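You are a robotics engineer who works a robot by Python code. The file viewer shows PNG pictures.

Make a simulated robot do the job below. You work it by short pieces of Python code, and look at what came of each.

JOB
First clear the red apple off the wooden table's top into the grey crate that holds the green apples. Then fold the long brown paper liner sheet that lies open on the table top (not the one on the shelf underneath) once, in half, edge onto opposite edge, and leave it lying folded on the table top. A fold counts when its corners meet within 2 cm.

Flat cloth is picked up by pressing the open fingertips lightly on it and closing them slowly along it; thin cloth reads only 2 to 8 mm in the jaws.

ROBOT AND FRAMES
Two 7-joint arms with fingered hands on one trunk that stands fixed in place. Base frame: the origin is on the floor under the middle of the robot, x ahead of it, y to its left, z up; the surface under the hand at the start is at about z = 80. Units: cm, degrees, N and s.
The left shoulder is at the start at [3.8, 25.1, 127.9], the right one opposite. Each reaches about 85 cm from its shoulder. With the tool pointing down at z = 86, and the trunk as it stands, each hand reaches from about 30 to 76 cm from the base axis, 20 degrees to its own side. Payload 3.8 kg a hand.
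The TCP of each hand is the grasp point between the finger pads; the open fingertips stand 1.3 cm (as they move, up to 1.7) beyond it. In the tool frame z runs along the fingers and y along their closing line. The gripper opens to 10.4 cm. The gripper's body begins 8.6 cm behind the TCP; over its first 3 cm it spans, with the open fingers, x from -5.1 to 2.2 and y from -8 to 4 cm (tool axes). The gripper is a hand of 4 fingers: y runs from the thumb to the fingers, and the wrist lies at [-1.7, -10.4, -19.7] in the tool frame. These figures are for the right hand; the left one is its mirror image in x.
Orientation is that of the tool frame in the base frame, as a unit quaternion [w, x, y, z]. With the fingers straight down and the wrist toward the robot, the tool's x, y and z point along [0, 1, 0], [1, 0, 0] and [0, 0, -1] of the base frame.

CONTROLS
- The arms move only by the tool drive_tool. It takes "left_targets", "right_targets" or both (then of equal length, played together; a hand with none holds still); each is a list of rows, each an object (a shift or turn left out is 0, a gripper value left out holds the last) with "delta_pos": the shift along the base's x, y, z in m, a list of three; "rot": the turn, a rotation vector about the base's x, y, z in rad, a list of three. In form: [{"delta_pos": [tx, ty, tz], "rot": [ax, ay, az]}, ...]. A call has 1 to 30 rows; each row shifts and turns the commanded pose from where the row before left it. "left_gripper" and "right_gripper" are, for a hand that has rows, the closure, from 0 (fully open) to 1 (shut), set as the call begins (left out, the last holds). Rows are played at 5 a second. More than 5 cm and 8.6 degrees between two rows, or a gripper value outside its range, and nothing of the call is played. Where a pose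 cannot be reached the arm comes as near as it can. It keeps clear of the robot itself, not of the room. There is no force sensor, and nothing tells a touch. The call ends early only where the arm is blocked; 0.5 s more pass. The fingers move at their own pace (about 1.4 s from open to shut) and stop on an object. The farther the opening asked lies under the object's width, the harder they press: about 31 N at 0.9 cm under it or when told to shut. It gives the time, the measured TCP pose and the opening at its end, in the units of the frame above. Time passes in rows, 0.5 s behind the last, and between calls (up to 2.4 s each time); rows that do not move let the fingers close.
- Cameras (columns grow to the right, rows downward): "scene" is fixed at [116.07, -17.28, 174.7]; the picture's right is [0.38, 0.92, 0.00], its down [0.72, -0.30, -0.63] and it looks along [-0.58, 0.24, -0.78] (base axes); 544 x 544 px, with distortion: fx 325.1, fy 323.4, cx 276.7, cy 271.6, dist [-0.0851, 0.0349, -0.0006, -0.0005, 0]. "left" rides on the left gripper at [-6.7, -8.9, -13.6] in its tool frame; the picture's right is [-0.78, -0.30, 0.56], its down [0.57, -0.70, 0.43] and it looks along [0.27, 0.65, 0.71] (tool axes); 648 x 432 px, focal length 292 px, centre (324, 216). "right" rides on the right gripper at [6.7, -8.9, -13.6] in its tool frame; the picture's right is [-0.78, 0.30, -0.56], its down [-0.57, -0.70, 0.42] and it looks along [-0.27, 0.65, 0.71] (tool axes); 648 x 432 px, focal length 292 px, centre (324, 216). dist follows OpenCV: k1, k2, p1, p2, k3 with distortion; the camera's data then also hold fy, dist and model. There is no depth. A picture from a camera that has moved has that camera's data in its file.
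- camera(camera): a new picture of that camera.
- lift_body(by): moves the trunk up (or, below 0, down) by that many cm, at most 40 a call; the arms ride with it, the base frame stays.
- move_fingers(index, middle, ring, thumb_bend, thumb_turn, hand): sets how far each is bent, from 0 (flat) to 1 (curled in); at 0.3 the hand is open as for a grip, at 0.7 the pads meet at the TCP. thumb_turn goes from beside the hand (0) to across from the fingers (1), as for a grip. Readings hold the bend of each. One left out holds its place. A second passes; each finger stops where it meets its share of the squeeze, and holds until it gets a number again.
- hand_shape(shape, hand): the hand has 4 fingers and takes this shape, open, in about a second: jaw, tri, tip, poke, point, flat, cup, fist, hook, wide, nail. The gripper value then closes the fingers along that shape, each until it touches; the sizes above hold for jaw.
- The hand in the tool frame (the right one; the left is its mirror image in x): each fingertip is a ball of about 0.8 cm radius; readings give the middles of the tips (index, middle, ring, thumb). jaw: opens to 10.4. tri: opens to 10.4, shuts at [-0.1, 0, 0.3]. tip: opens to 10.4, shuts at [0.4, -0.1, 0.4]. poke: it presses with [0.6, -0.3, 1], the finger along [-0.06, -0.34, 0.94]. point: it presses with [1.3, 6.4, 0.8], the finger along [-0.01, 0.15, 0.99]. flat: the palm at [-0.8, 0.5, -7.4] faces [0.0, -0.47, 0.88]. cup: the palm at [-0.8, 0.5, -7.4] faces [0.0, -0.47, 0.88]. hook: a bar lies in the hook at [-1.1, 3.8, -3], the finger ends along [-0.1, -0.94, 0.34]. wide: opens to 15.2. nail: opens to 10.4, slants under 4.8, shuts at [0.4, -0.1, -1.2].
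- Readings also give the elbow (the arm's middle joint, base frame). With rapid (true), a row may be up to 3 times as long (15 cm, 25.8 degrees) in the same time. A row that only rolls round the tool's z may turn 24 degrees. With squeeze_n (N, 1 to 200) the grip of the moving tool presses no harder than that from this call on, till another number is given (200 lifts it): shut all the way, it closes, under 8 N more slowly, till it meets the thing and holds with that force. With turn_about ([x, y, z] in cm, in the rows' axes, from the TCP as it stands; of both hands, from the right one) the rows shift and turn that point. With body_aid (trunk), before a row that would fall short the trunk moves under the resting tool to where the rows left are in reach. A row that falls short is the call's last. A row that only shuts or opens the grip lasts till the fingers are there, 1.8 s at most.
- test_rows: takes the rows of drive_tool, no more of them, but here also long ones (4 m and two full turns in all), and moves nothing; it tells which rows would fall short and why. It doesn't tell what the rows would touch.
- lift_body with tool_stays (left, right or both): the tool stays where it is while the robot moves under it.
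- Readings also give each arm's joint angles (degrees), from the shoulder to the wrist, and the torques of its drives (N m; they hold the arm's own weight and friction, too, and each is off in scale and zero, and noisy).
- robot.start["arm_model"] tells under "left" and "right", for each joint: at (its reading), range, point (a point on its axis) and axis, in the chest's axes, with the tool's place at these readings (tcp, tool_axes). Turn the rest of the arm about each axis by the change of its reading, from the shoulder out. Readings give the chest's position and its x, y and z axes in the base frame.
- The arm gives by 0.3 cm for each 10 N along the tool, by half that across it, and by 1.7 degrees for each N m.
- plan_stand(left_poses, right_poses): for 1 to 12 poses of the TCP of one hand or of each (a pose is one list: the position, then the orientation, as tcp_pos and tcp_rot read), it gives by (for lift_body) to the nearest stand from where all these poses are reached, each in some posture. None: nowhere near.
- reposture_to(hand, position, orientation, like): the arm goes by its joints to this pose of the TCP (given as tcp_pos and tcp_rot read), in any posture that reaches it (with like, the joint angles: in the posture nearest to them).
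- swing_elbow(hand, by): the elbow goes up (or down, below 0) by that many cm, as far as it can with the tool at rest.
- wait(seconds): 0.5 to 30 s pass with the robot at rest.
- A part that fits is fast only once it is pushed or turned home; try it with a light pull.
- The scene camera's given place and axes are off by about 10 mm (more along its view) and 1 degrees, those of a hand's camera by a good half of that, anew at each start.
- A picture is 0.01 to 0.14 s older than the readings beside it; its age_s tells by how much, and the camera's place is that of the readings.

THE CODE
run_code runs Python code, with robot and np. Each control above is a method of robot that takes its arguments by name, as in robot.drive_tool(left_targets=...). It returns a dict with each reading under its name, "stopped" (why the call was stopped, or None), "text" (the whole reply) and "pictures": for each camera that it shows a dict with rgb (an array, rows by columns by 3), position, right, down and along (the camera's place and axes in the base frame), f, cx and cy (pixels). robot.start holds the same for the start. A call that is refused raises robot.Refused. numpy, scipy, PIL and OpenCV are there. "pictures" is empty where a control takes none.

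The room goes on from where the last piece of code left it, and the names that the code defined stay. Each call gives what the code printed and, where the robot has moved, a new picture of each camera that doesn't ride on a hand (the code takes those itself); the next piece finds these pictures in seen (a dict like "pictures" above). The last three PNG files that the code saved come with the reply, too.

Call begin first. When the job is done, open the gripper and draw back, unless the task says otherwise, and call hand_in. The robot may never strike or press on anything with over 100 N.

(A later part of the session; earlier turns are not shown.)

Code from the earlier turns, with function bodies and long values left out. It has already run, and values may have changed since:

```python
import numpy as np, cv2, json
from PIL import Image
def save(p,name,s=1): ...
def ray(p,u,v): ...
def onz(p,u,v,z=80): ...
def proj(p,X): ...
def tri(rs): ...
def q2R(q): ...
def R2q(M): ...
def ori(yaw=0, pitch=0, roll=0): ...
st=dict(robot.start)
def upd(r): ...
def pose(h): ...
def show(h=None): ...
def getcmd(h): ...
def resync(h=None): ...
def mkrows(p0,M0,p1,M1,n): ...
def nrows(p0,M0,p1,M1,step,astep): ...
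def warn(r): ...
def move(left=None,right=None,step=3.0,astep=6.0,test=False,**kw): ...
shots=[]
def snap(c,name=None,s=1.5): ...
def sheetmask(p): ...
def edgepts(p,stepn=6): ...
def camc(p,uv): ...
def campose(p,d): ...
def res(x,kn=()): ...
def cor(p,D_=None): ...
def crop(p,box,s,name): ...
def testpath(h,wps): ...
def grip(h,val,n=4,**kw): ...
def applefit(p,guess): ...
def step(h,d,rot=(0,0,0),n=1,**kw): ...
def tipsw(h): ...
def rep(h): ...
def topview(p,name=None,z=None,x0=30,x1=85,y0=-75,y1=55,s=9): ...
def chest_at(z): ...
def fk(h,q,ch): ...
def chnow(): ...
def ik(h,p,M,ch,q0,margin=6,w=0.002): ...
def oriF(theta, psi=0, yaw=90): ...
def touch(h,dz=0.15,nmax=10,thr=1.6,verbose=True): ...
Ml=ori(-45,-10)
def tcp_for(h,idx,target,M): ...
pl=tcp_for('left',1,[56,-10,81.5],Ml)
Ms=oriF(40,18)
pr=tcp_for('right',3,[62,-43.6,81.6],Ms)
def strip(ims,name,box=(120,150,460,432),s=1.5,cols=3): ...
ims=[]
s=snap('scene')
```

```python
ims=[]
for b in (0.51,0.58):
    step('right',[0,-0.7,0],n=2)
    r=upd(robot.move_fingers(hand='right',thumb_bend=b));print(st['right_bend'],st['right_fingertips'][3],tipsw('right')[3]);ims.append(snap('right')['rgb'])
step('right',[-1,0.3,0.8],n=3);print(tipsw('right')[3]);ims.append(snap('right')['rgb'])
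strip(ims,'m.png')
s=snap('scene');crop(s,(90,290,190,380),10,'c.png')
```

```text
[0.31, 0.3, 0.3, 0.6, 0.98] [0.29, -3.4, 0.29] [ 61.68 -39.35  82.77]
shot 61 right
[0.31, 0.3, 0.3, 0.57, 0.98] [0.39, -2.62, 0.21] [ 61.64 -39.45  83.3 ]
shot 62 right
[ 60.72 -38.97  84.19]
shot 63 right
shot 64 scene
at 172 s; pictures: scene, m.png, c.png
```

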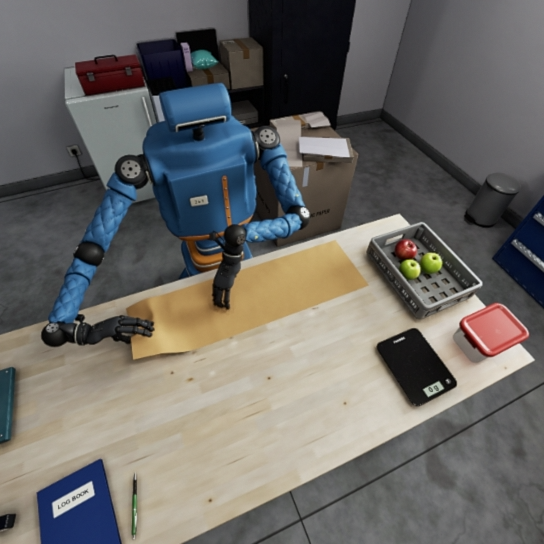

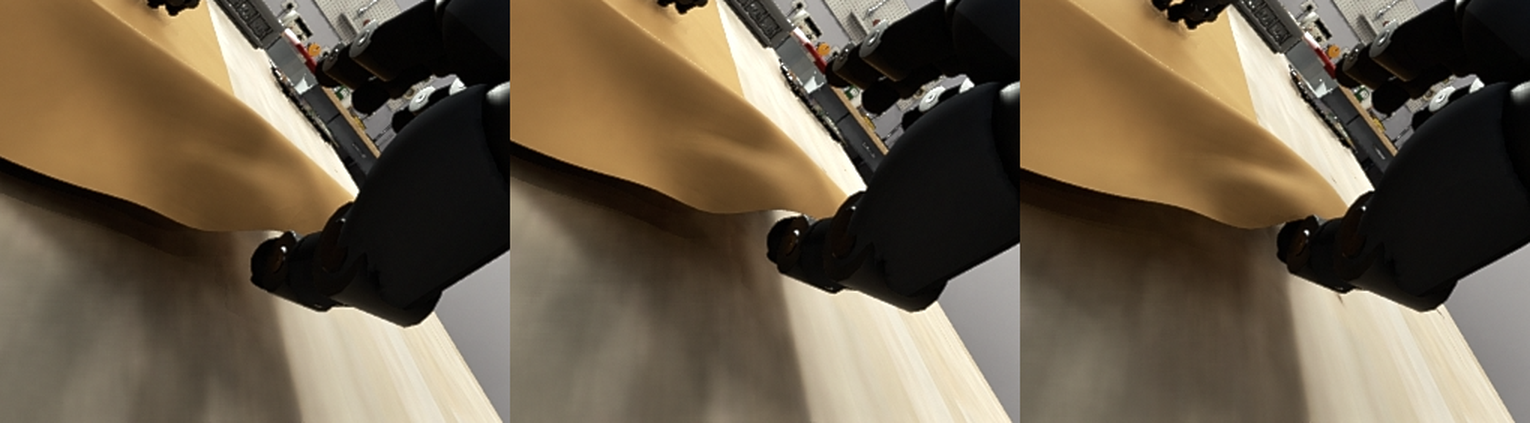

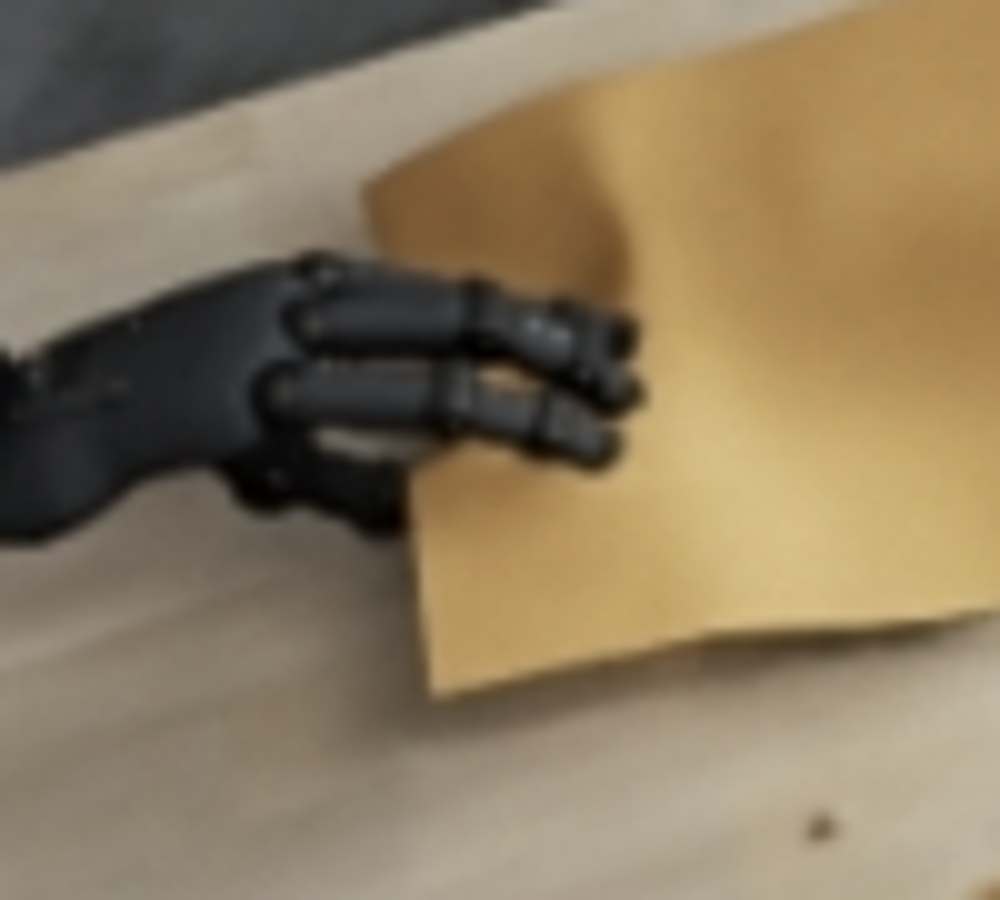

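```python
ims=[]
for d in ([-1.2,1.0,0.3],[-1.6,0.7,0.3],[-1.8,0.5,0.2]):
    step('right',d,n=4);print(tipsw('right')[3]);ims.append(snap('right')['rgb'])
strip(ims,'m.png',box=(0,100,460,432),s=1.15)
s=snap('scene');crop(s,(90,270,210,380),9,'c.png');topview(s,'t.png');
```

```text
[ 59.48 -38.    84.48]
shot 65 right
[ 57.87 -37.27  84.69]
shot 66 right
[ 56.06 -36.89  84.99]
shot 67 right
shot 68 scene
at 177 s; pictures: scene, m.png, c.png, t.png
```

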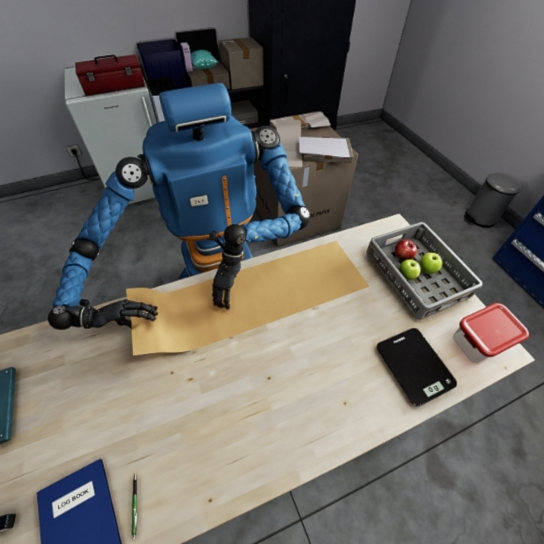

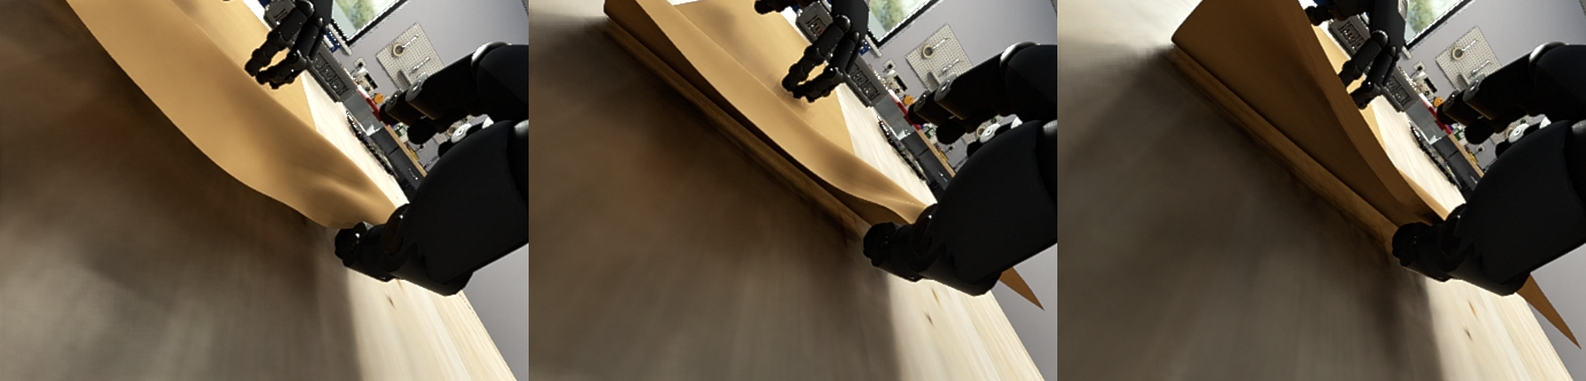

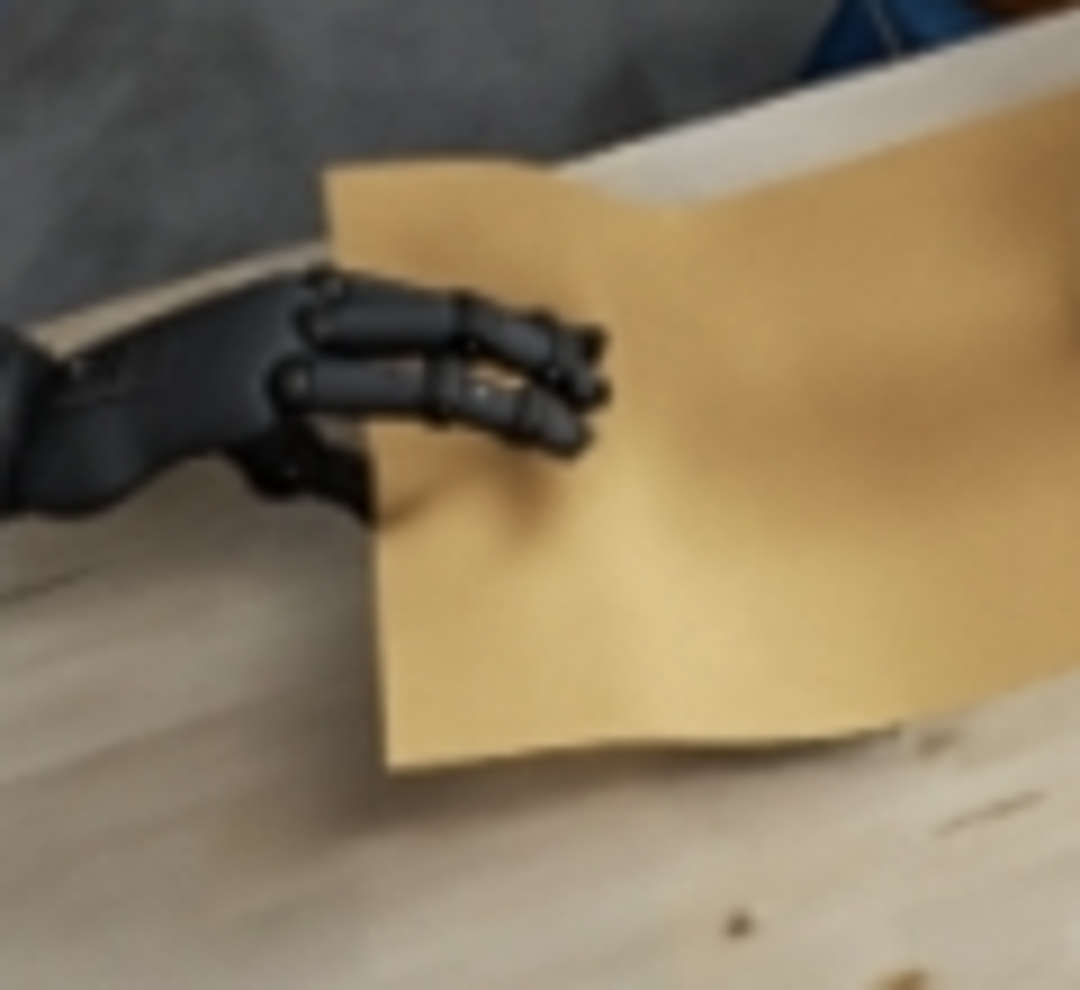

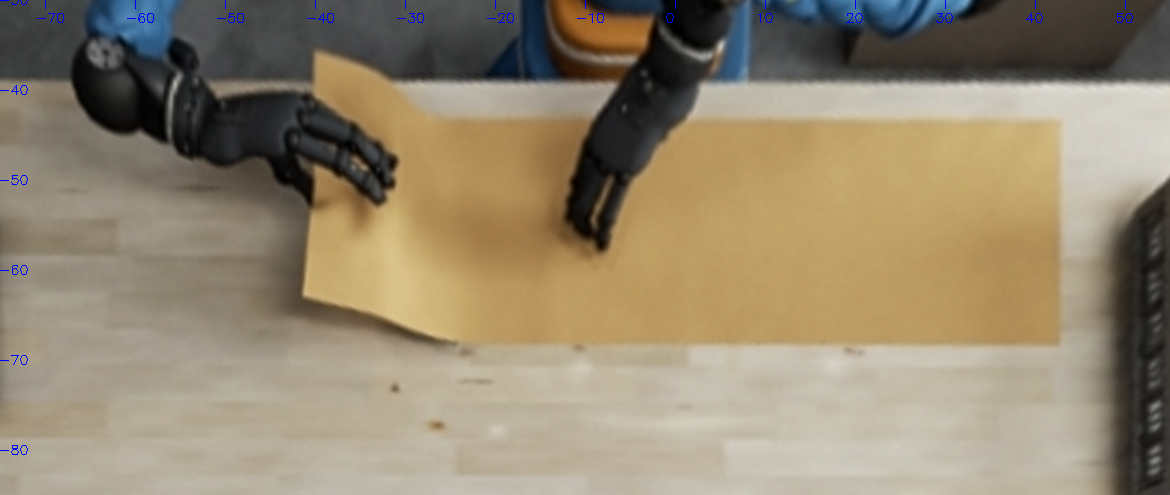

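```python
Q=cor(shots[68])
for z in (85.5,86.5): print(onz(Q,90+372/9,270+500/9,z))
print([onz(Q,90+u/9,270+v/9,z) for u,v,z in ((323,170,88),(388,772,85))])
ims=[]
step('right',[-0.3,0.4,1.2],n=3);ims.append(snap('right')['rgb'])
r=upd(robot.move_fingers(hand='right',thumb_bend=0.66,index=0.48,middle=0.48,ring=0.45));print(st['right_bend'],st['right_fingertips'],tipsw('right'));ims.append(snap('right')['rgb'])
strip(ims,'m.png',box=(0,50,520,432),s=1.4,cols=2)
s=snap('scene');crop(s,(90,270,210,380),9,'c.png')
```

```text
[ 55.56 -39.06  85.5 ]
[ 56.24 -38.82  86.5 ]
[array([ 42.46, -38.21,  88.  ]), array([ 65.86, -40.19,  85.  ])]
shot 69 right
[0.33, 0.48, 0.44, 0.67, 0.97] [[1.12, 5.37, 0.41], [-1.11, 3.67, 0.45], [-3.25, 4.14, 0.01], [0.61, -1.49, 0.39]] [[ 55.29 -30.33  90.92]
 [ 57.41 -32.07  90.34]
 [ 59.3  -32.41  91.47]
 [ 55.74 -35.71  86.67]]
shot 70 right
shot 71 scene
at 179 s; pictures: scene, m.png, c.png
```

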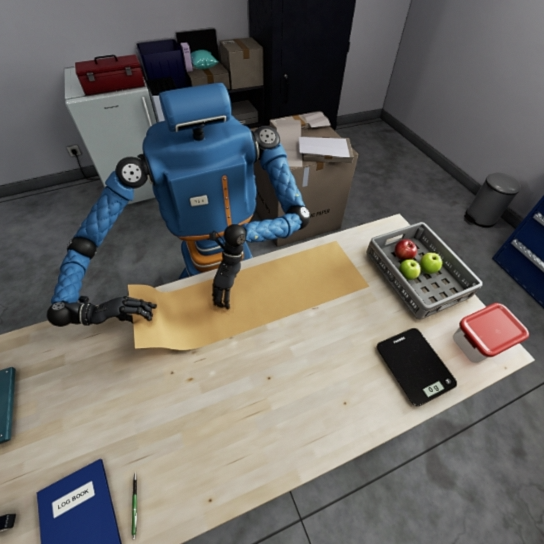

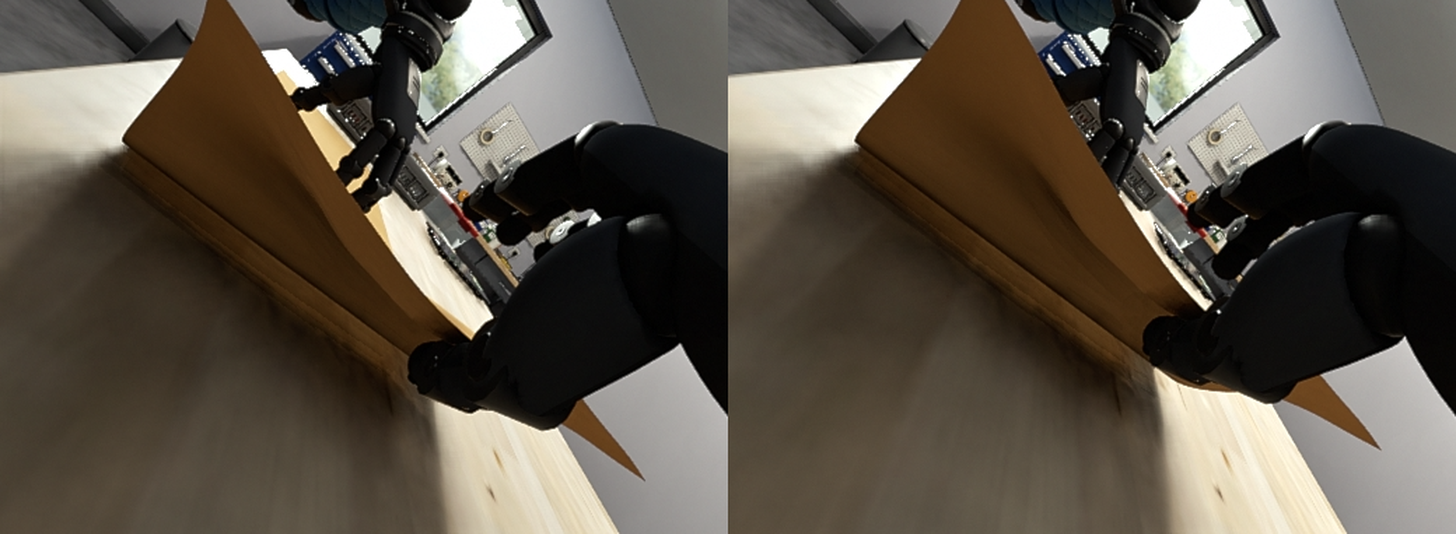

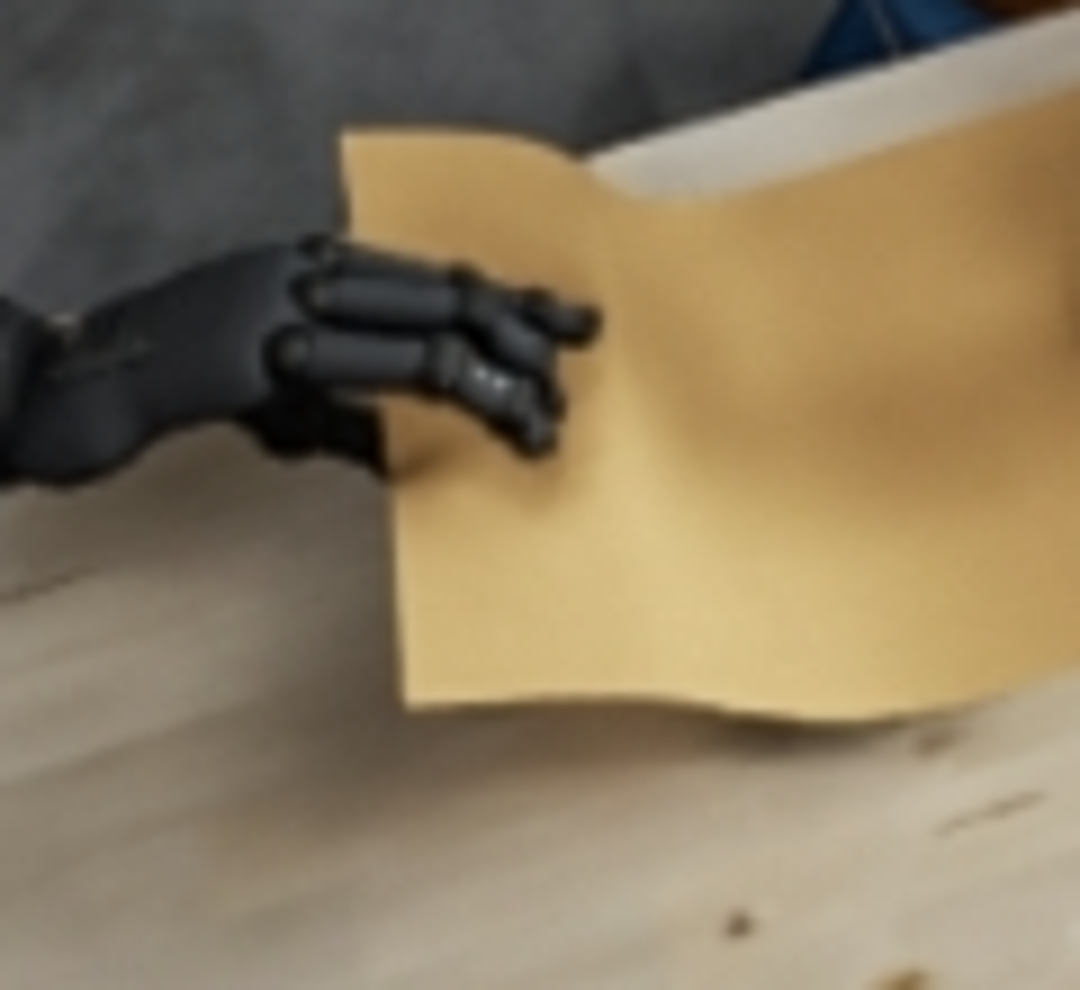

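```python
ims=[]
r=upd(robot.move_fingers(hand='right',index=0.62,middle=0.62));print(st['right_bend'],st['right_fingertips'],st['right_finger_gap']);ims.append(snap('right')['rgb'])
r=upd(robot.move_fingers(hand='right',index=0.8,middle=0.74,thumb_bend=0.74));print(st['right_bend'],st['right_fingertips'],st['right_finger_gap']);ims.append(snap('right')['rgb'])
strip(ims,'m.png',box=(0,50,520,432),s=1.4,cols=2)
s=snap('scene');crop(s,(90,270,210,380),9,'c.png')
```

```text
[0.56, 0.62, 0.45, 0.66, 0.97] [[0.82, 2.39, 0.6], [-1.04, 1.86, 0.37], [-3.27, 4.01, -0.02], [0.61, -1.49, 0.39]] 2.38
shot 72 right
[0.72, 0.73, 0.45, 0.68, 0.97] [[0.68, 0.49, -0.04], [-1.16, 0.1, -0.19], [-3.27, 4.01, -0.02], [0.66, -0.96, 0.33]] 0.0
shot 73 right
shot 74 scene
at 182 s; pictures: scene, m.png, c.png
```

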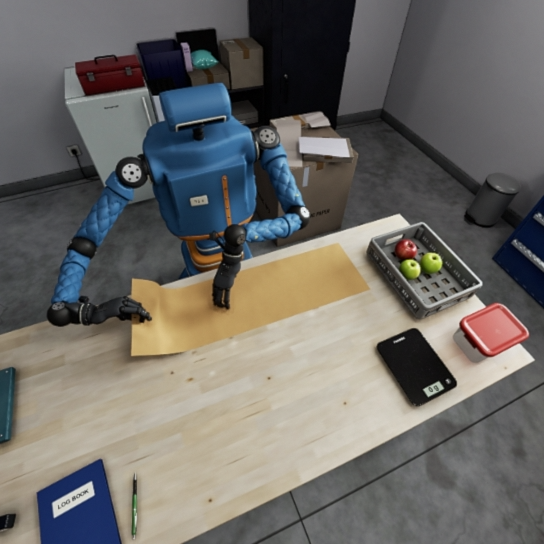

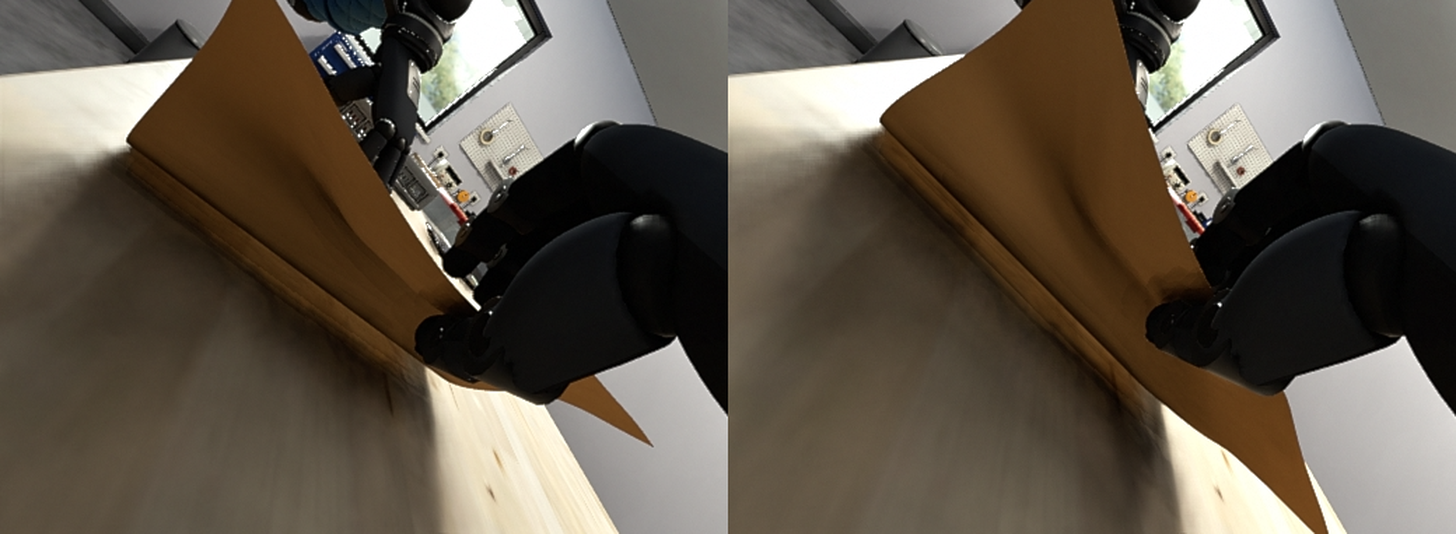

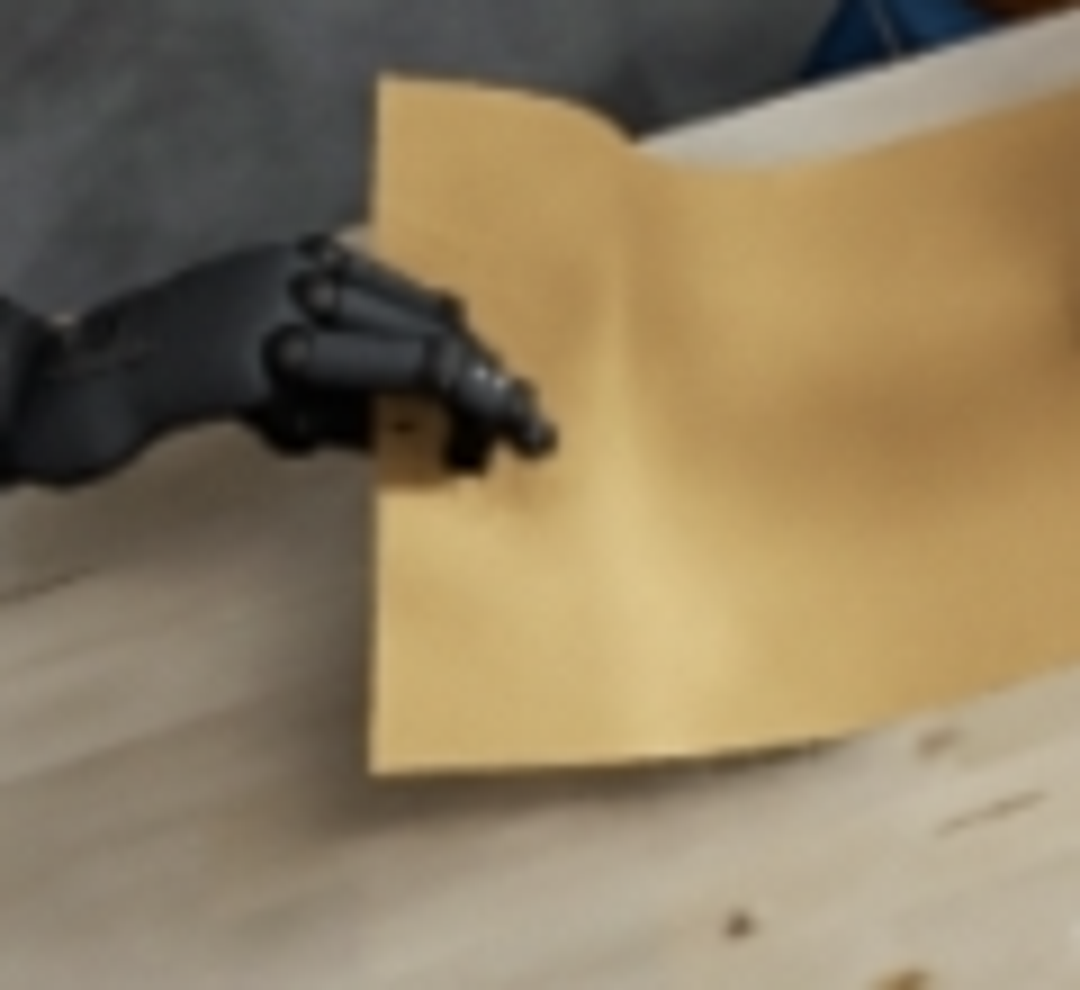

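```python
ims=[]
r=upd(robot.move_fingers(hand='right',middle=0.685));print(st['right_bend'],st['right_fingertips'],st['right_finger_gap']);ims.append(snap('right')['rgb'])
step('left',[0,0,5],n=4)
step('right',[0,-3,2],n=6);print(st['right_bend'],st['right_fingertips'],st['right_finger_gap']);ims.append(snap('right')['rgb'])
strip(ims,'m.png',box=(0,50,520,432),s=1.4,cols=2)
s=snap('scene');crop(s,(80,260,220,380),8,'c.png');topview(s,'t.png');show()
```

```text
[0.72, 0.68, 0.45, 0.68, 0.97] [[0.7, 0.4, 0.04], [-1.15, 0.98, 0.4], [-3.27, 4.01, -0.02], [0.66, -0.96, 0.33]] 0.0
shot 75 right
[0.72, 0.68, 0.45, 0.68, 0.97] [[0.7, 0.4, 0.04], [-1.15, 0.98, 0.4], [-3.27, 4.01, -0.02], [0.66, -0.96, 0.33]] 0.0
shot 76 right
shot 77 scene
left [51.13, -6.46, 87.2] [-0.08, 0.921, 0.379, -0.032] gap 10.16 elb [38.76, 25.65, 96.4] q [75.3, 5.9, -60.8, 96.4, 50.7, -93.0, 28.8]
right [56.02, -37.88, 90.13] [0.149, 0.056, 0.928, 0.337] gap 0.0 elb [22.66, -50.16, 93.59] q [45.0, 52.3, -10.7, 68.7, 127.9, -88.5, -90.9]
t 186.0 chest [7.21, -0.12, 109.08] [0.9827, 0.0003, -0.1851]
at 186 s; pictures: scene, m.png, c.png, t.png
```

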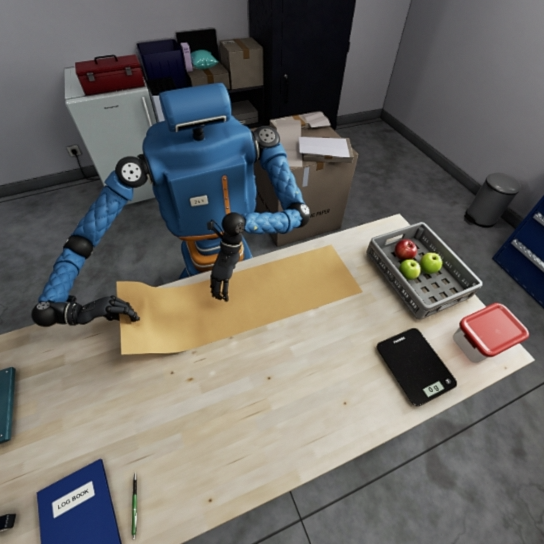

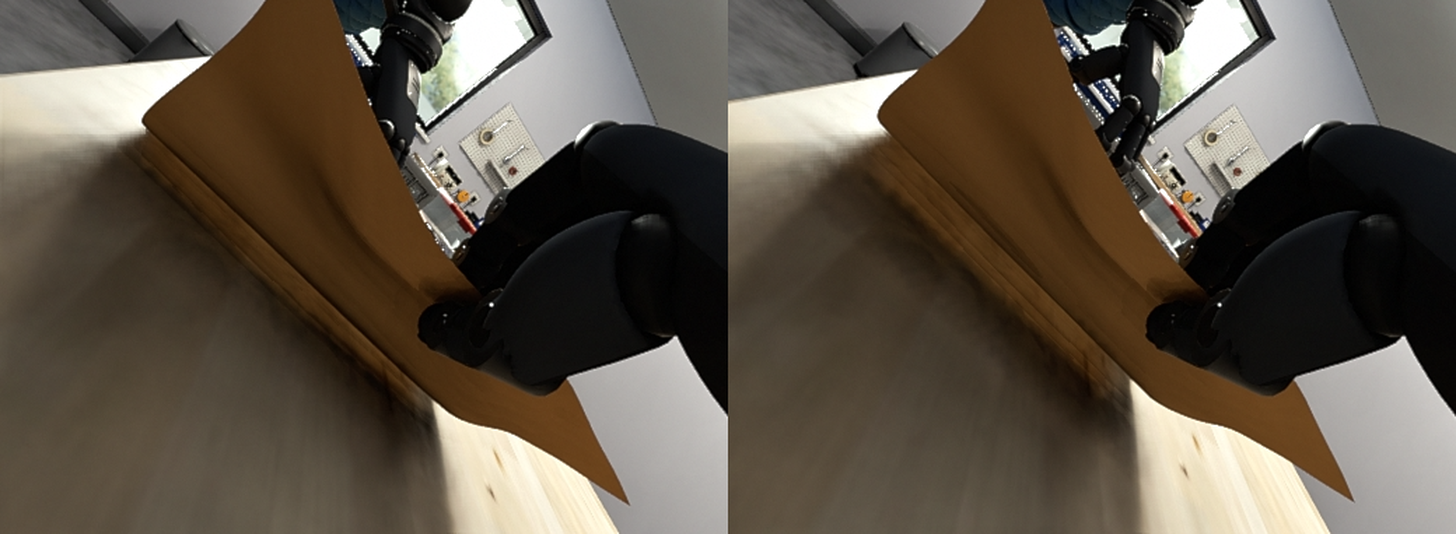

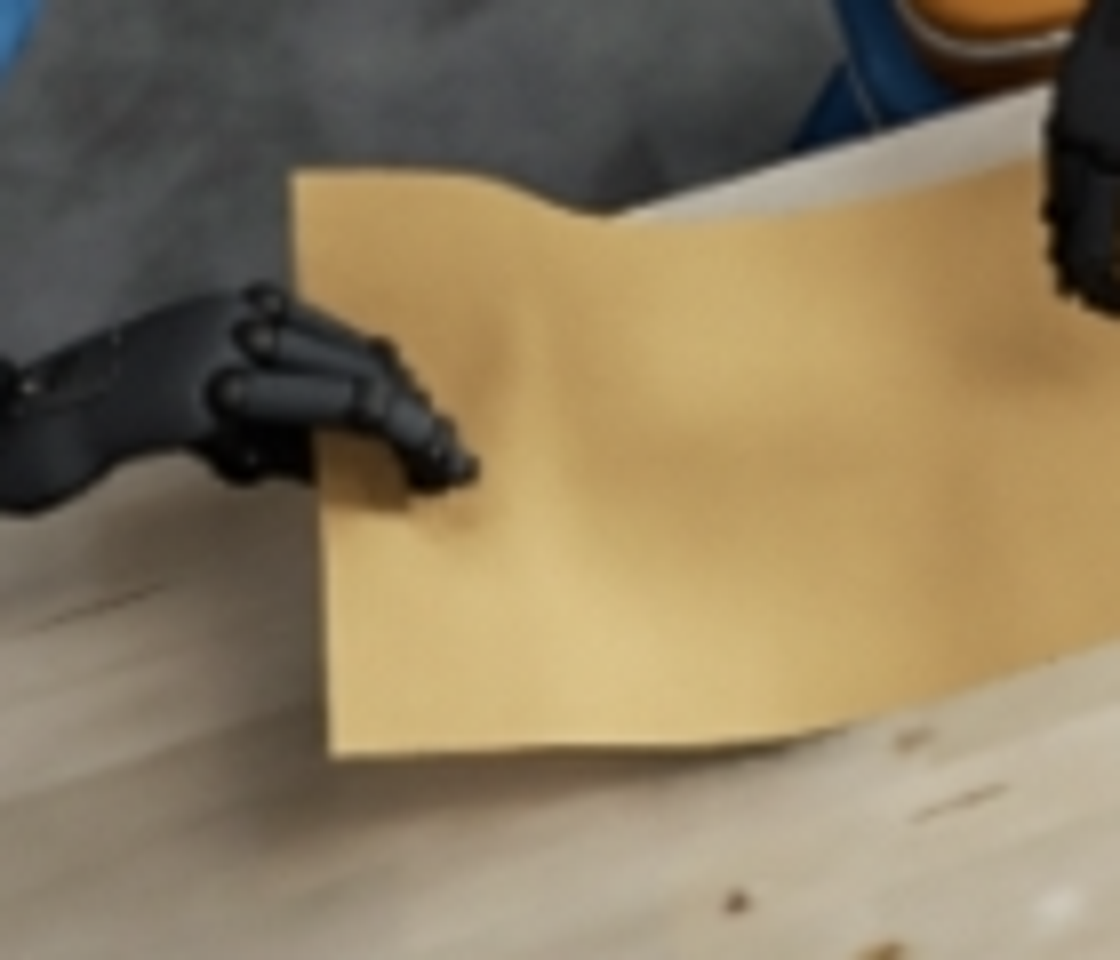

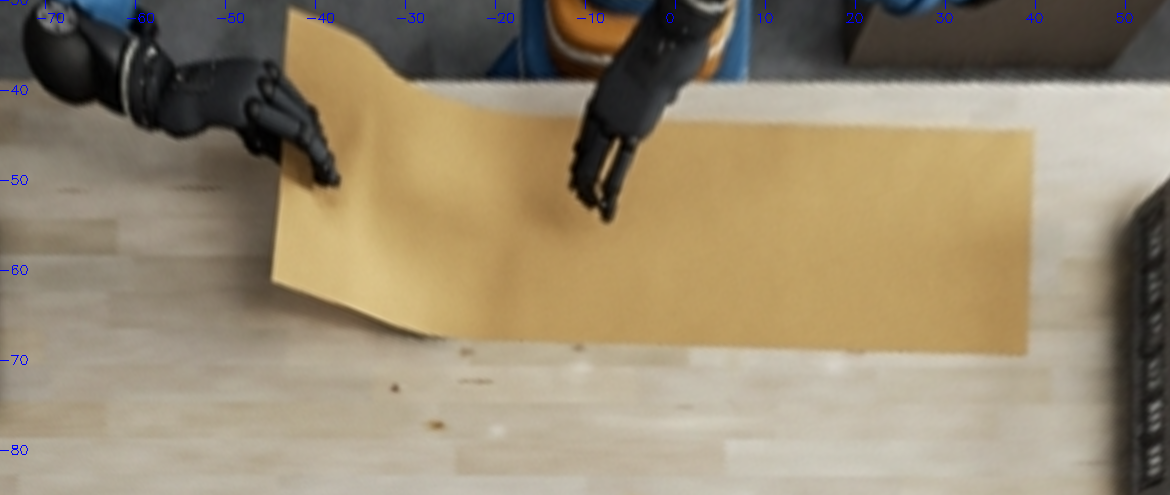

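```python
move(left=([52,20,92],ori(-45,0)))
move(left=([50,38,98],ori(-55,15)))
arc=[([56,-44,98],35),([56,-45,108],20),([56,-40,116],0),([56,-28,117],-20),([56,-14,111],-40),([56,-2,102],-50),([56,6,94],-55),([56,10,90],-55)]
testpath('right',[(p,oriF(t,18)) for p,t in arc])
q=np.array(st['right_joint angles'])
for p,t in arc:
    q,e=ik('right',np.array(p),oriF(t,18),chnow(),q,margin=3);print(p,t,round(e,1),q.round())
snap('left','l.png',1.5);
```

```text
! left joints allow a turn about the tool's z of: [180.0, -170.0]
left at [51.96 20.18 91.89] err [-0.04  0.18 -0.11] ang 0.3 gap 10.16
  ! left joints allow a turn about the tool's z of: [140.0, -220.0]
left at [50.11 37.94 98.01] err [ 0.11 -0.06  0.01] ang 0.5 gap 10.16
right hand would fall short: row 8 (row 8: joint 2 at its end (1 is at the shoulder); short by 4.2 cm and 0.0 degrees; no clear posture reaches the last pose from here; it does with the tool turned by [10.0, -3.0, 11.0] degrees about the base axes; with body_aid the robot looks for a place from which the rows are in reach)
right fingertips at the last pose, as now bent (base frame): [[55.3, 9.9, 89.6], [57.2, 10.4, 89.2], [59.1, 13.0, 87.3], [55.4, 8.9, 90.6]]
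[56, -44, 98] 35 0.0 [  63.   55.  -15.   56.  124. -101.  -88.]
[56, -45, 108] 20 0.0 [  86.   55.  -23.   55.  110. -110.  -79.]
[56, -40, 116] 0 0.0 [ 109.   51.  -45.   62.  104. -112.  -70.]
[56, -28, 117] -20 0.0 [ 116.   39.  -56.   76.   97. -112.  -54.]
[56, -14, 111] -40 0.0 [ 116.   19.  -70.   80.   87. -112.  -40.]
[56, -2, 102] -50 0.0 [ 112.   -2.  -80.   69.   79. -108.  -34.]
[56, 6, 94] -55 0.3 [ 107.  -20.  -90.   49.   76. -101.  -37.]
[56, 10, 90] -55 2.7 [102. -20. -90.  53.  72. -96. -33.]
shot 78 left
at 190 s; pictures: scene, l.png
```

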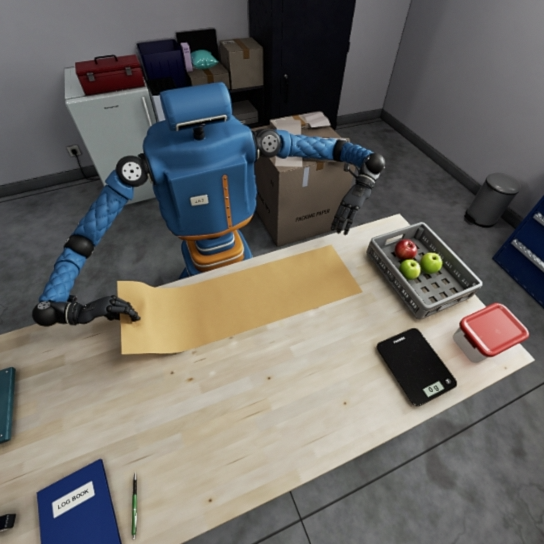

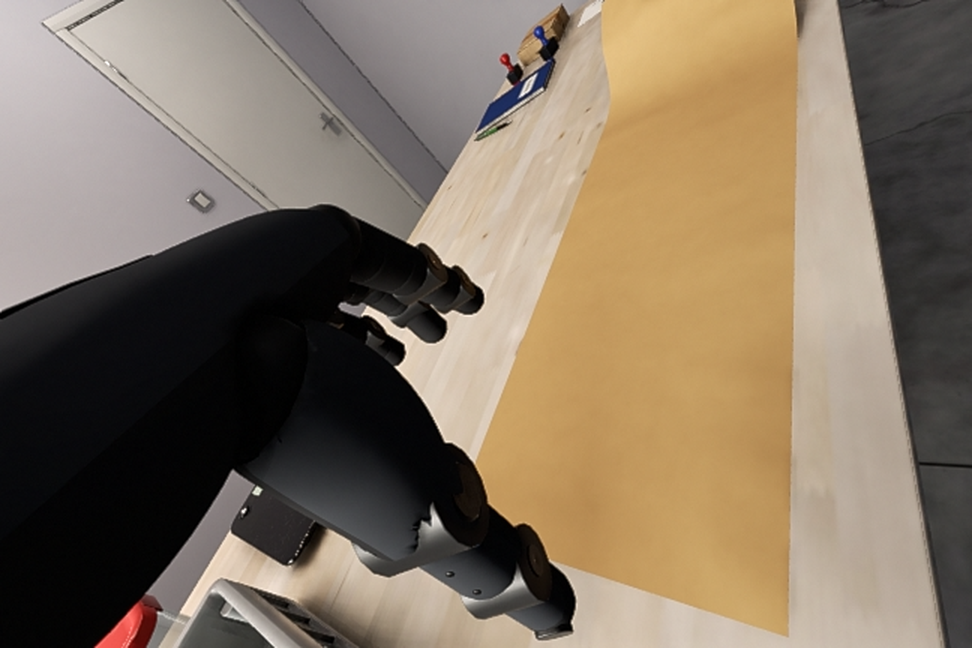

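```python
move(right=([56,-44,98],oriF(35,18)),step=1.2,astep=3)
move(right=([56,-45,108],oriF(15,18)),step=1.2,astep=3)
print(st['right_fingertips']);show('right')
s=snap('scene');topview(s,'t.png');snap('right','r.png',1);snap('left','l.png',1);
```

```text
! right joints allow a turn about the tool's z of: [280.0, -20.0]
right at [ 56.   -44.17  98.01] err [ 0.   -0.17  0.01] ang 0.4 gap 0.0
  ! right joints allow a turn about the tool's z of: [260.0, -10.0]
right at [ 56.17 -44.9  107.95] err [ 0.17  0.1  -0.05] ang 0.4 gap 0.0
[[0.7, 0.4, 0.04], [-1.15, 0.98, 0.4], [-3.27, 4.01, -0.02], [0.66, -0.96, 0.33]]
right [56.17, -44.9, 107.95] [0.156, 0.017, 0.979, 0.13] gap 0.0 elb [28.0, -50.86, 107.1] q [88.1, 55.8, -26.2, 58.7, 109.2, -109.9, -78.5]
t 195.6 chest [7.25, 0.1, 108.9] [0.9827, 0.0, -0.185]
shot 79 scene
shot 80 right
shot 81 left
at 196 s; pictures: scene, t.png, r.png, l.png
```

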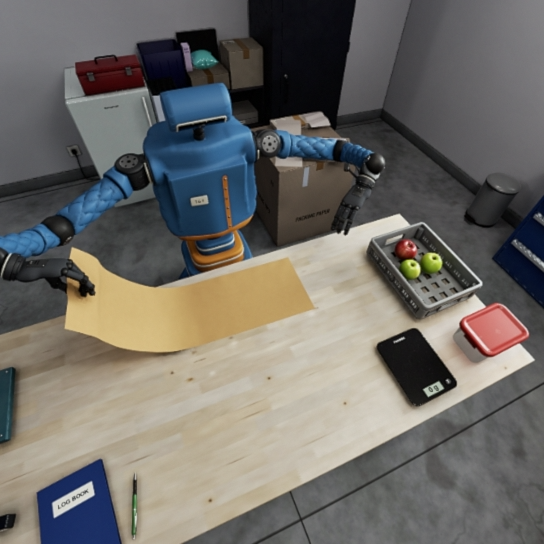

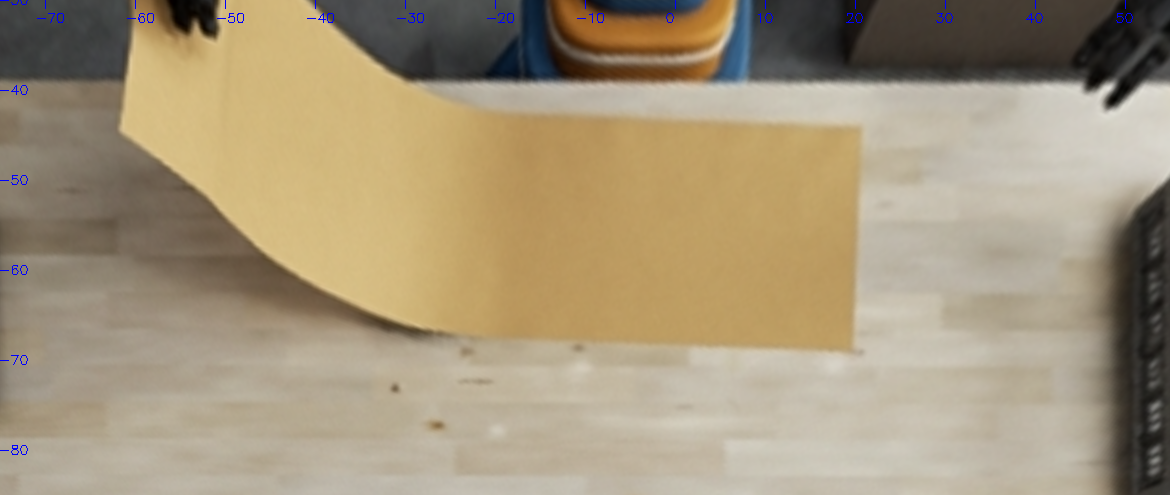

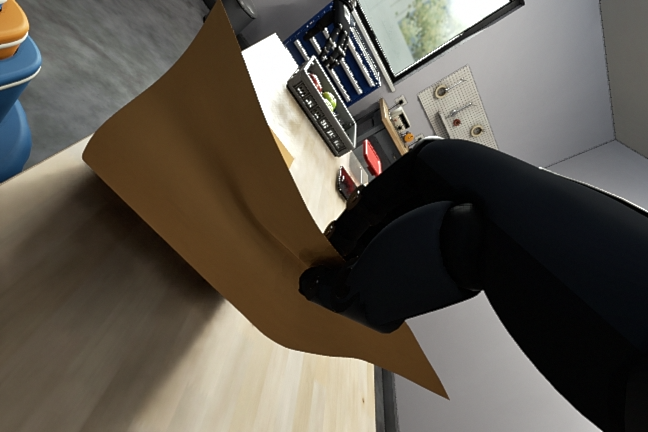

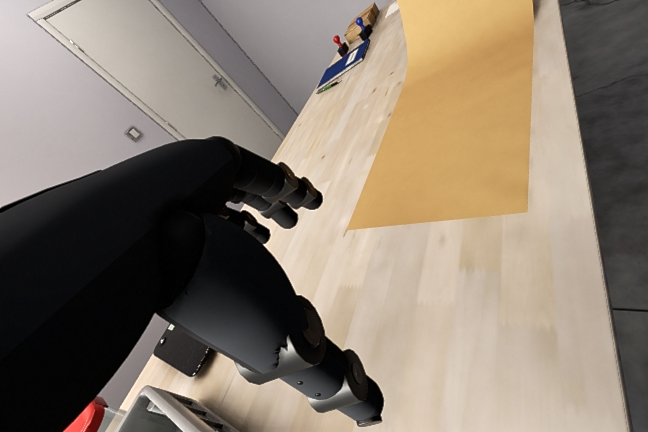

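```python
move(right=([55.5,-44,118],oriF(-12,18)),step=1.2,astep=3)
print(st['right_fingertips']);show('right')
s=snap('scene');topview(s,'t.png');snap('right','r.png',1);snap('left','l.png',1);
```

```text
! right joints allow a turn about the tool's z of: [230.0, -20.0]
right at [ 55.31 -43.9  117.98] err [-0.19  0.1  -0.02] ang 0.3 gap 0.0
[[0.7, 0.4, 0.04], [-1.15, 0.98, 0.4], [-3.27, 4.01, -0.02], [0.66, -0.96, 0.33]]
right [55.31, -43.9, 117.98] [0.155, -0.015, 0.982, -0.105] gap 0.0 elb [29.08, -48.52, 118.14] q [118.8, 50.9, -56.7, 58.2, 99.6, -116.1, -77.5]
t 198.5 chest [6.96, 0.12, 109.72] [0.9841, -0.0001, -0.1777]
shot 82 scene
shot 83 right
shot 84 left
at 199 s; pictures: scene, t.png, r.png, l.png
```

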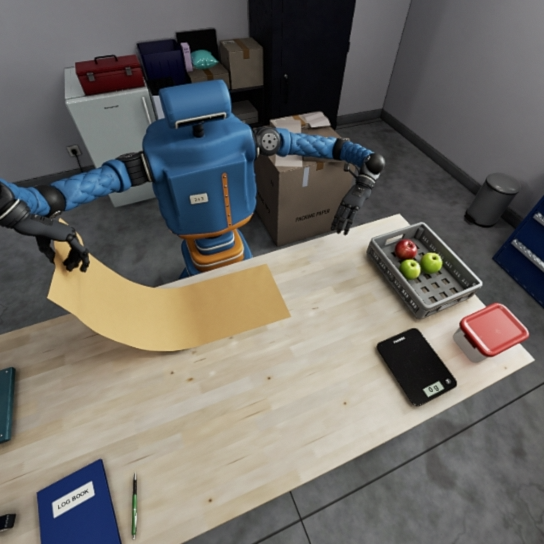

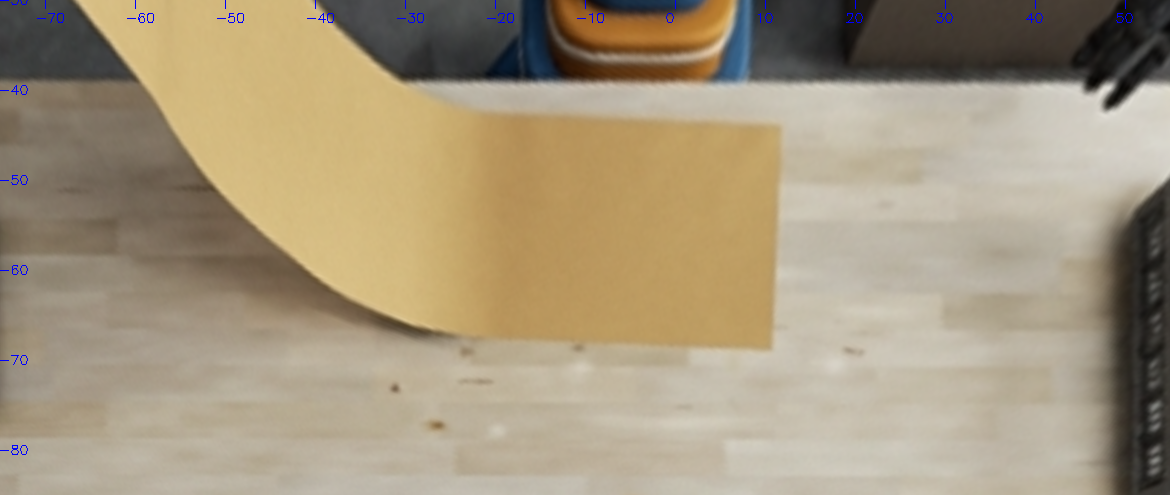

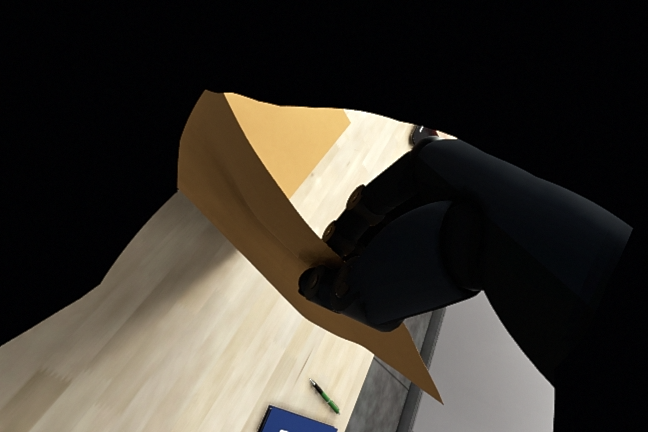

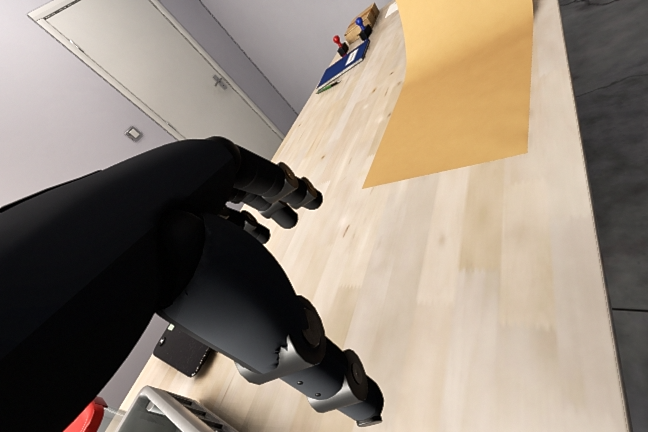

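```python
move(right=([55.5,-32,115],oriF(-22,18)),step=1.3,astep=3)
s=snap('scene');a=topview(s)
move(right=([55.7,-20,109],oriF(-38,18)),step=1.3,astep=3)
print(st['right_fingertips']);show('right')
s=snap('scene');b=topview(s);Image.fromarray(np.vstack([a,b])).save('t.png');snap('right','r.png',1);snap('left','l.png',1);
```

```text
! right joints allow a turn about the tool's z of: [230.0, -80.0]
right at [ 55.51 -32.04 115.01] err [ 0.01 -0.04  0.01] ang 0.4 gap 0.0
shot 85 scene
  ! right joints allow a turn about the tool's z of: [210.0, -90.0]
right at [ 55.61 -20.05 108.9 ] err [-0.09 -0.05 -0.1 ] ang 0.5 gap 0.0
[[0.7, 0.4, 0.04], [-1.15, 0.98, 0.4], [-3.27, 4.01, -0.02], [0.66, -0.96, 0.33]]
right [55.61, -20.05, 108.9] [0.145, -0.052, 0.933, -0.325] gap 0.0 elb [35.63, -39.71, 119.36] q [121.8, 31.9, -80.4, 89.4, 96.1, -103.2, -42.2]
t 204.8 chest [7.35, 0.16, 108.89] [0.9825, -0.0003, -0.1864]
shot 86 scene
shot 87 right
shot 88 left
at 206 s; pictures: scene, t.png, r.png, l.png
```

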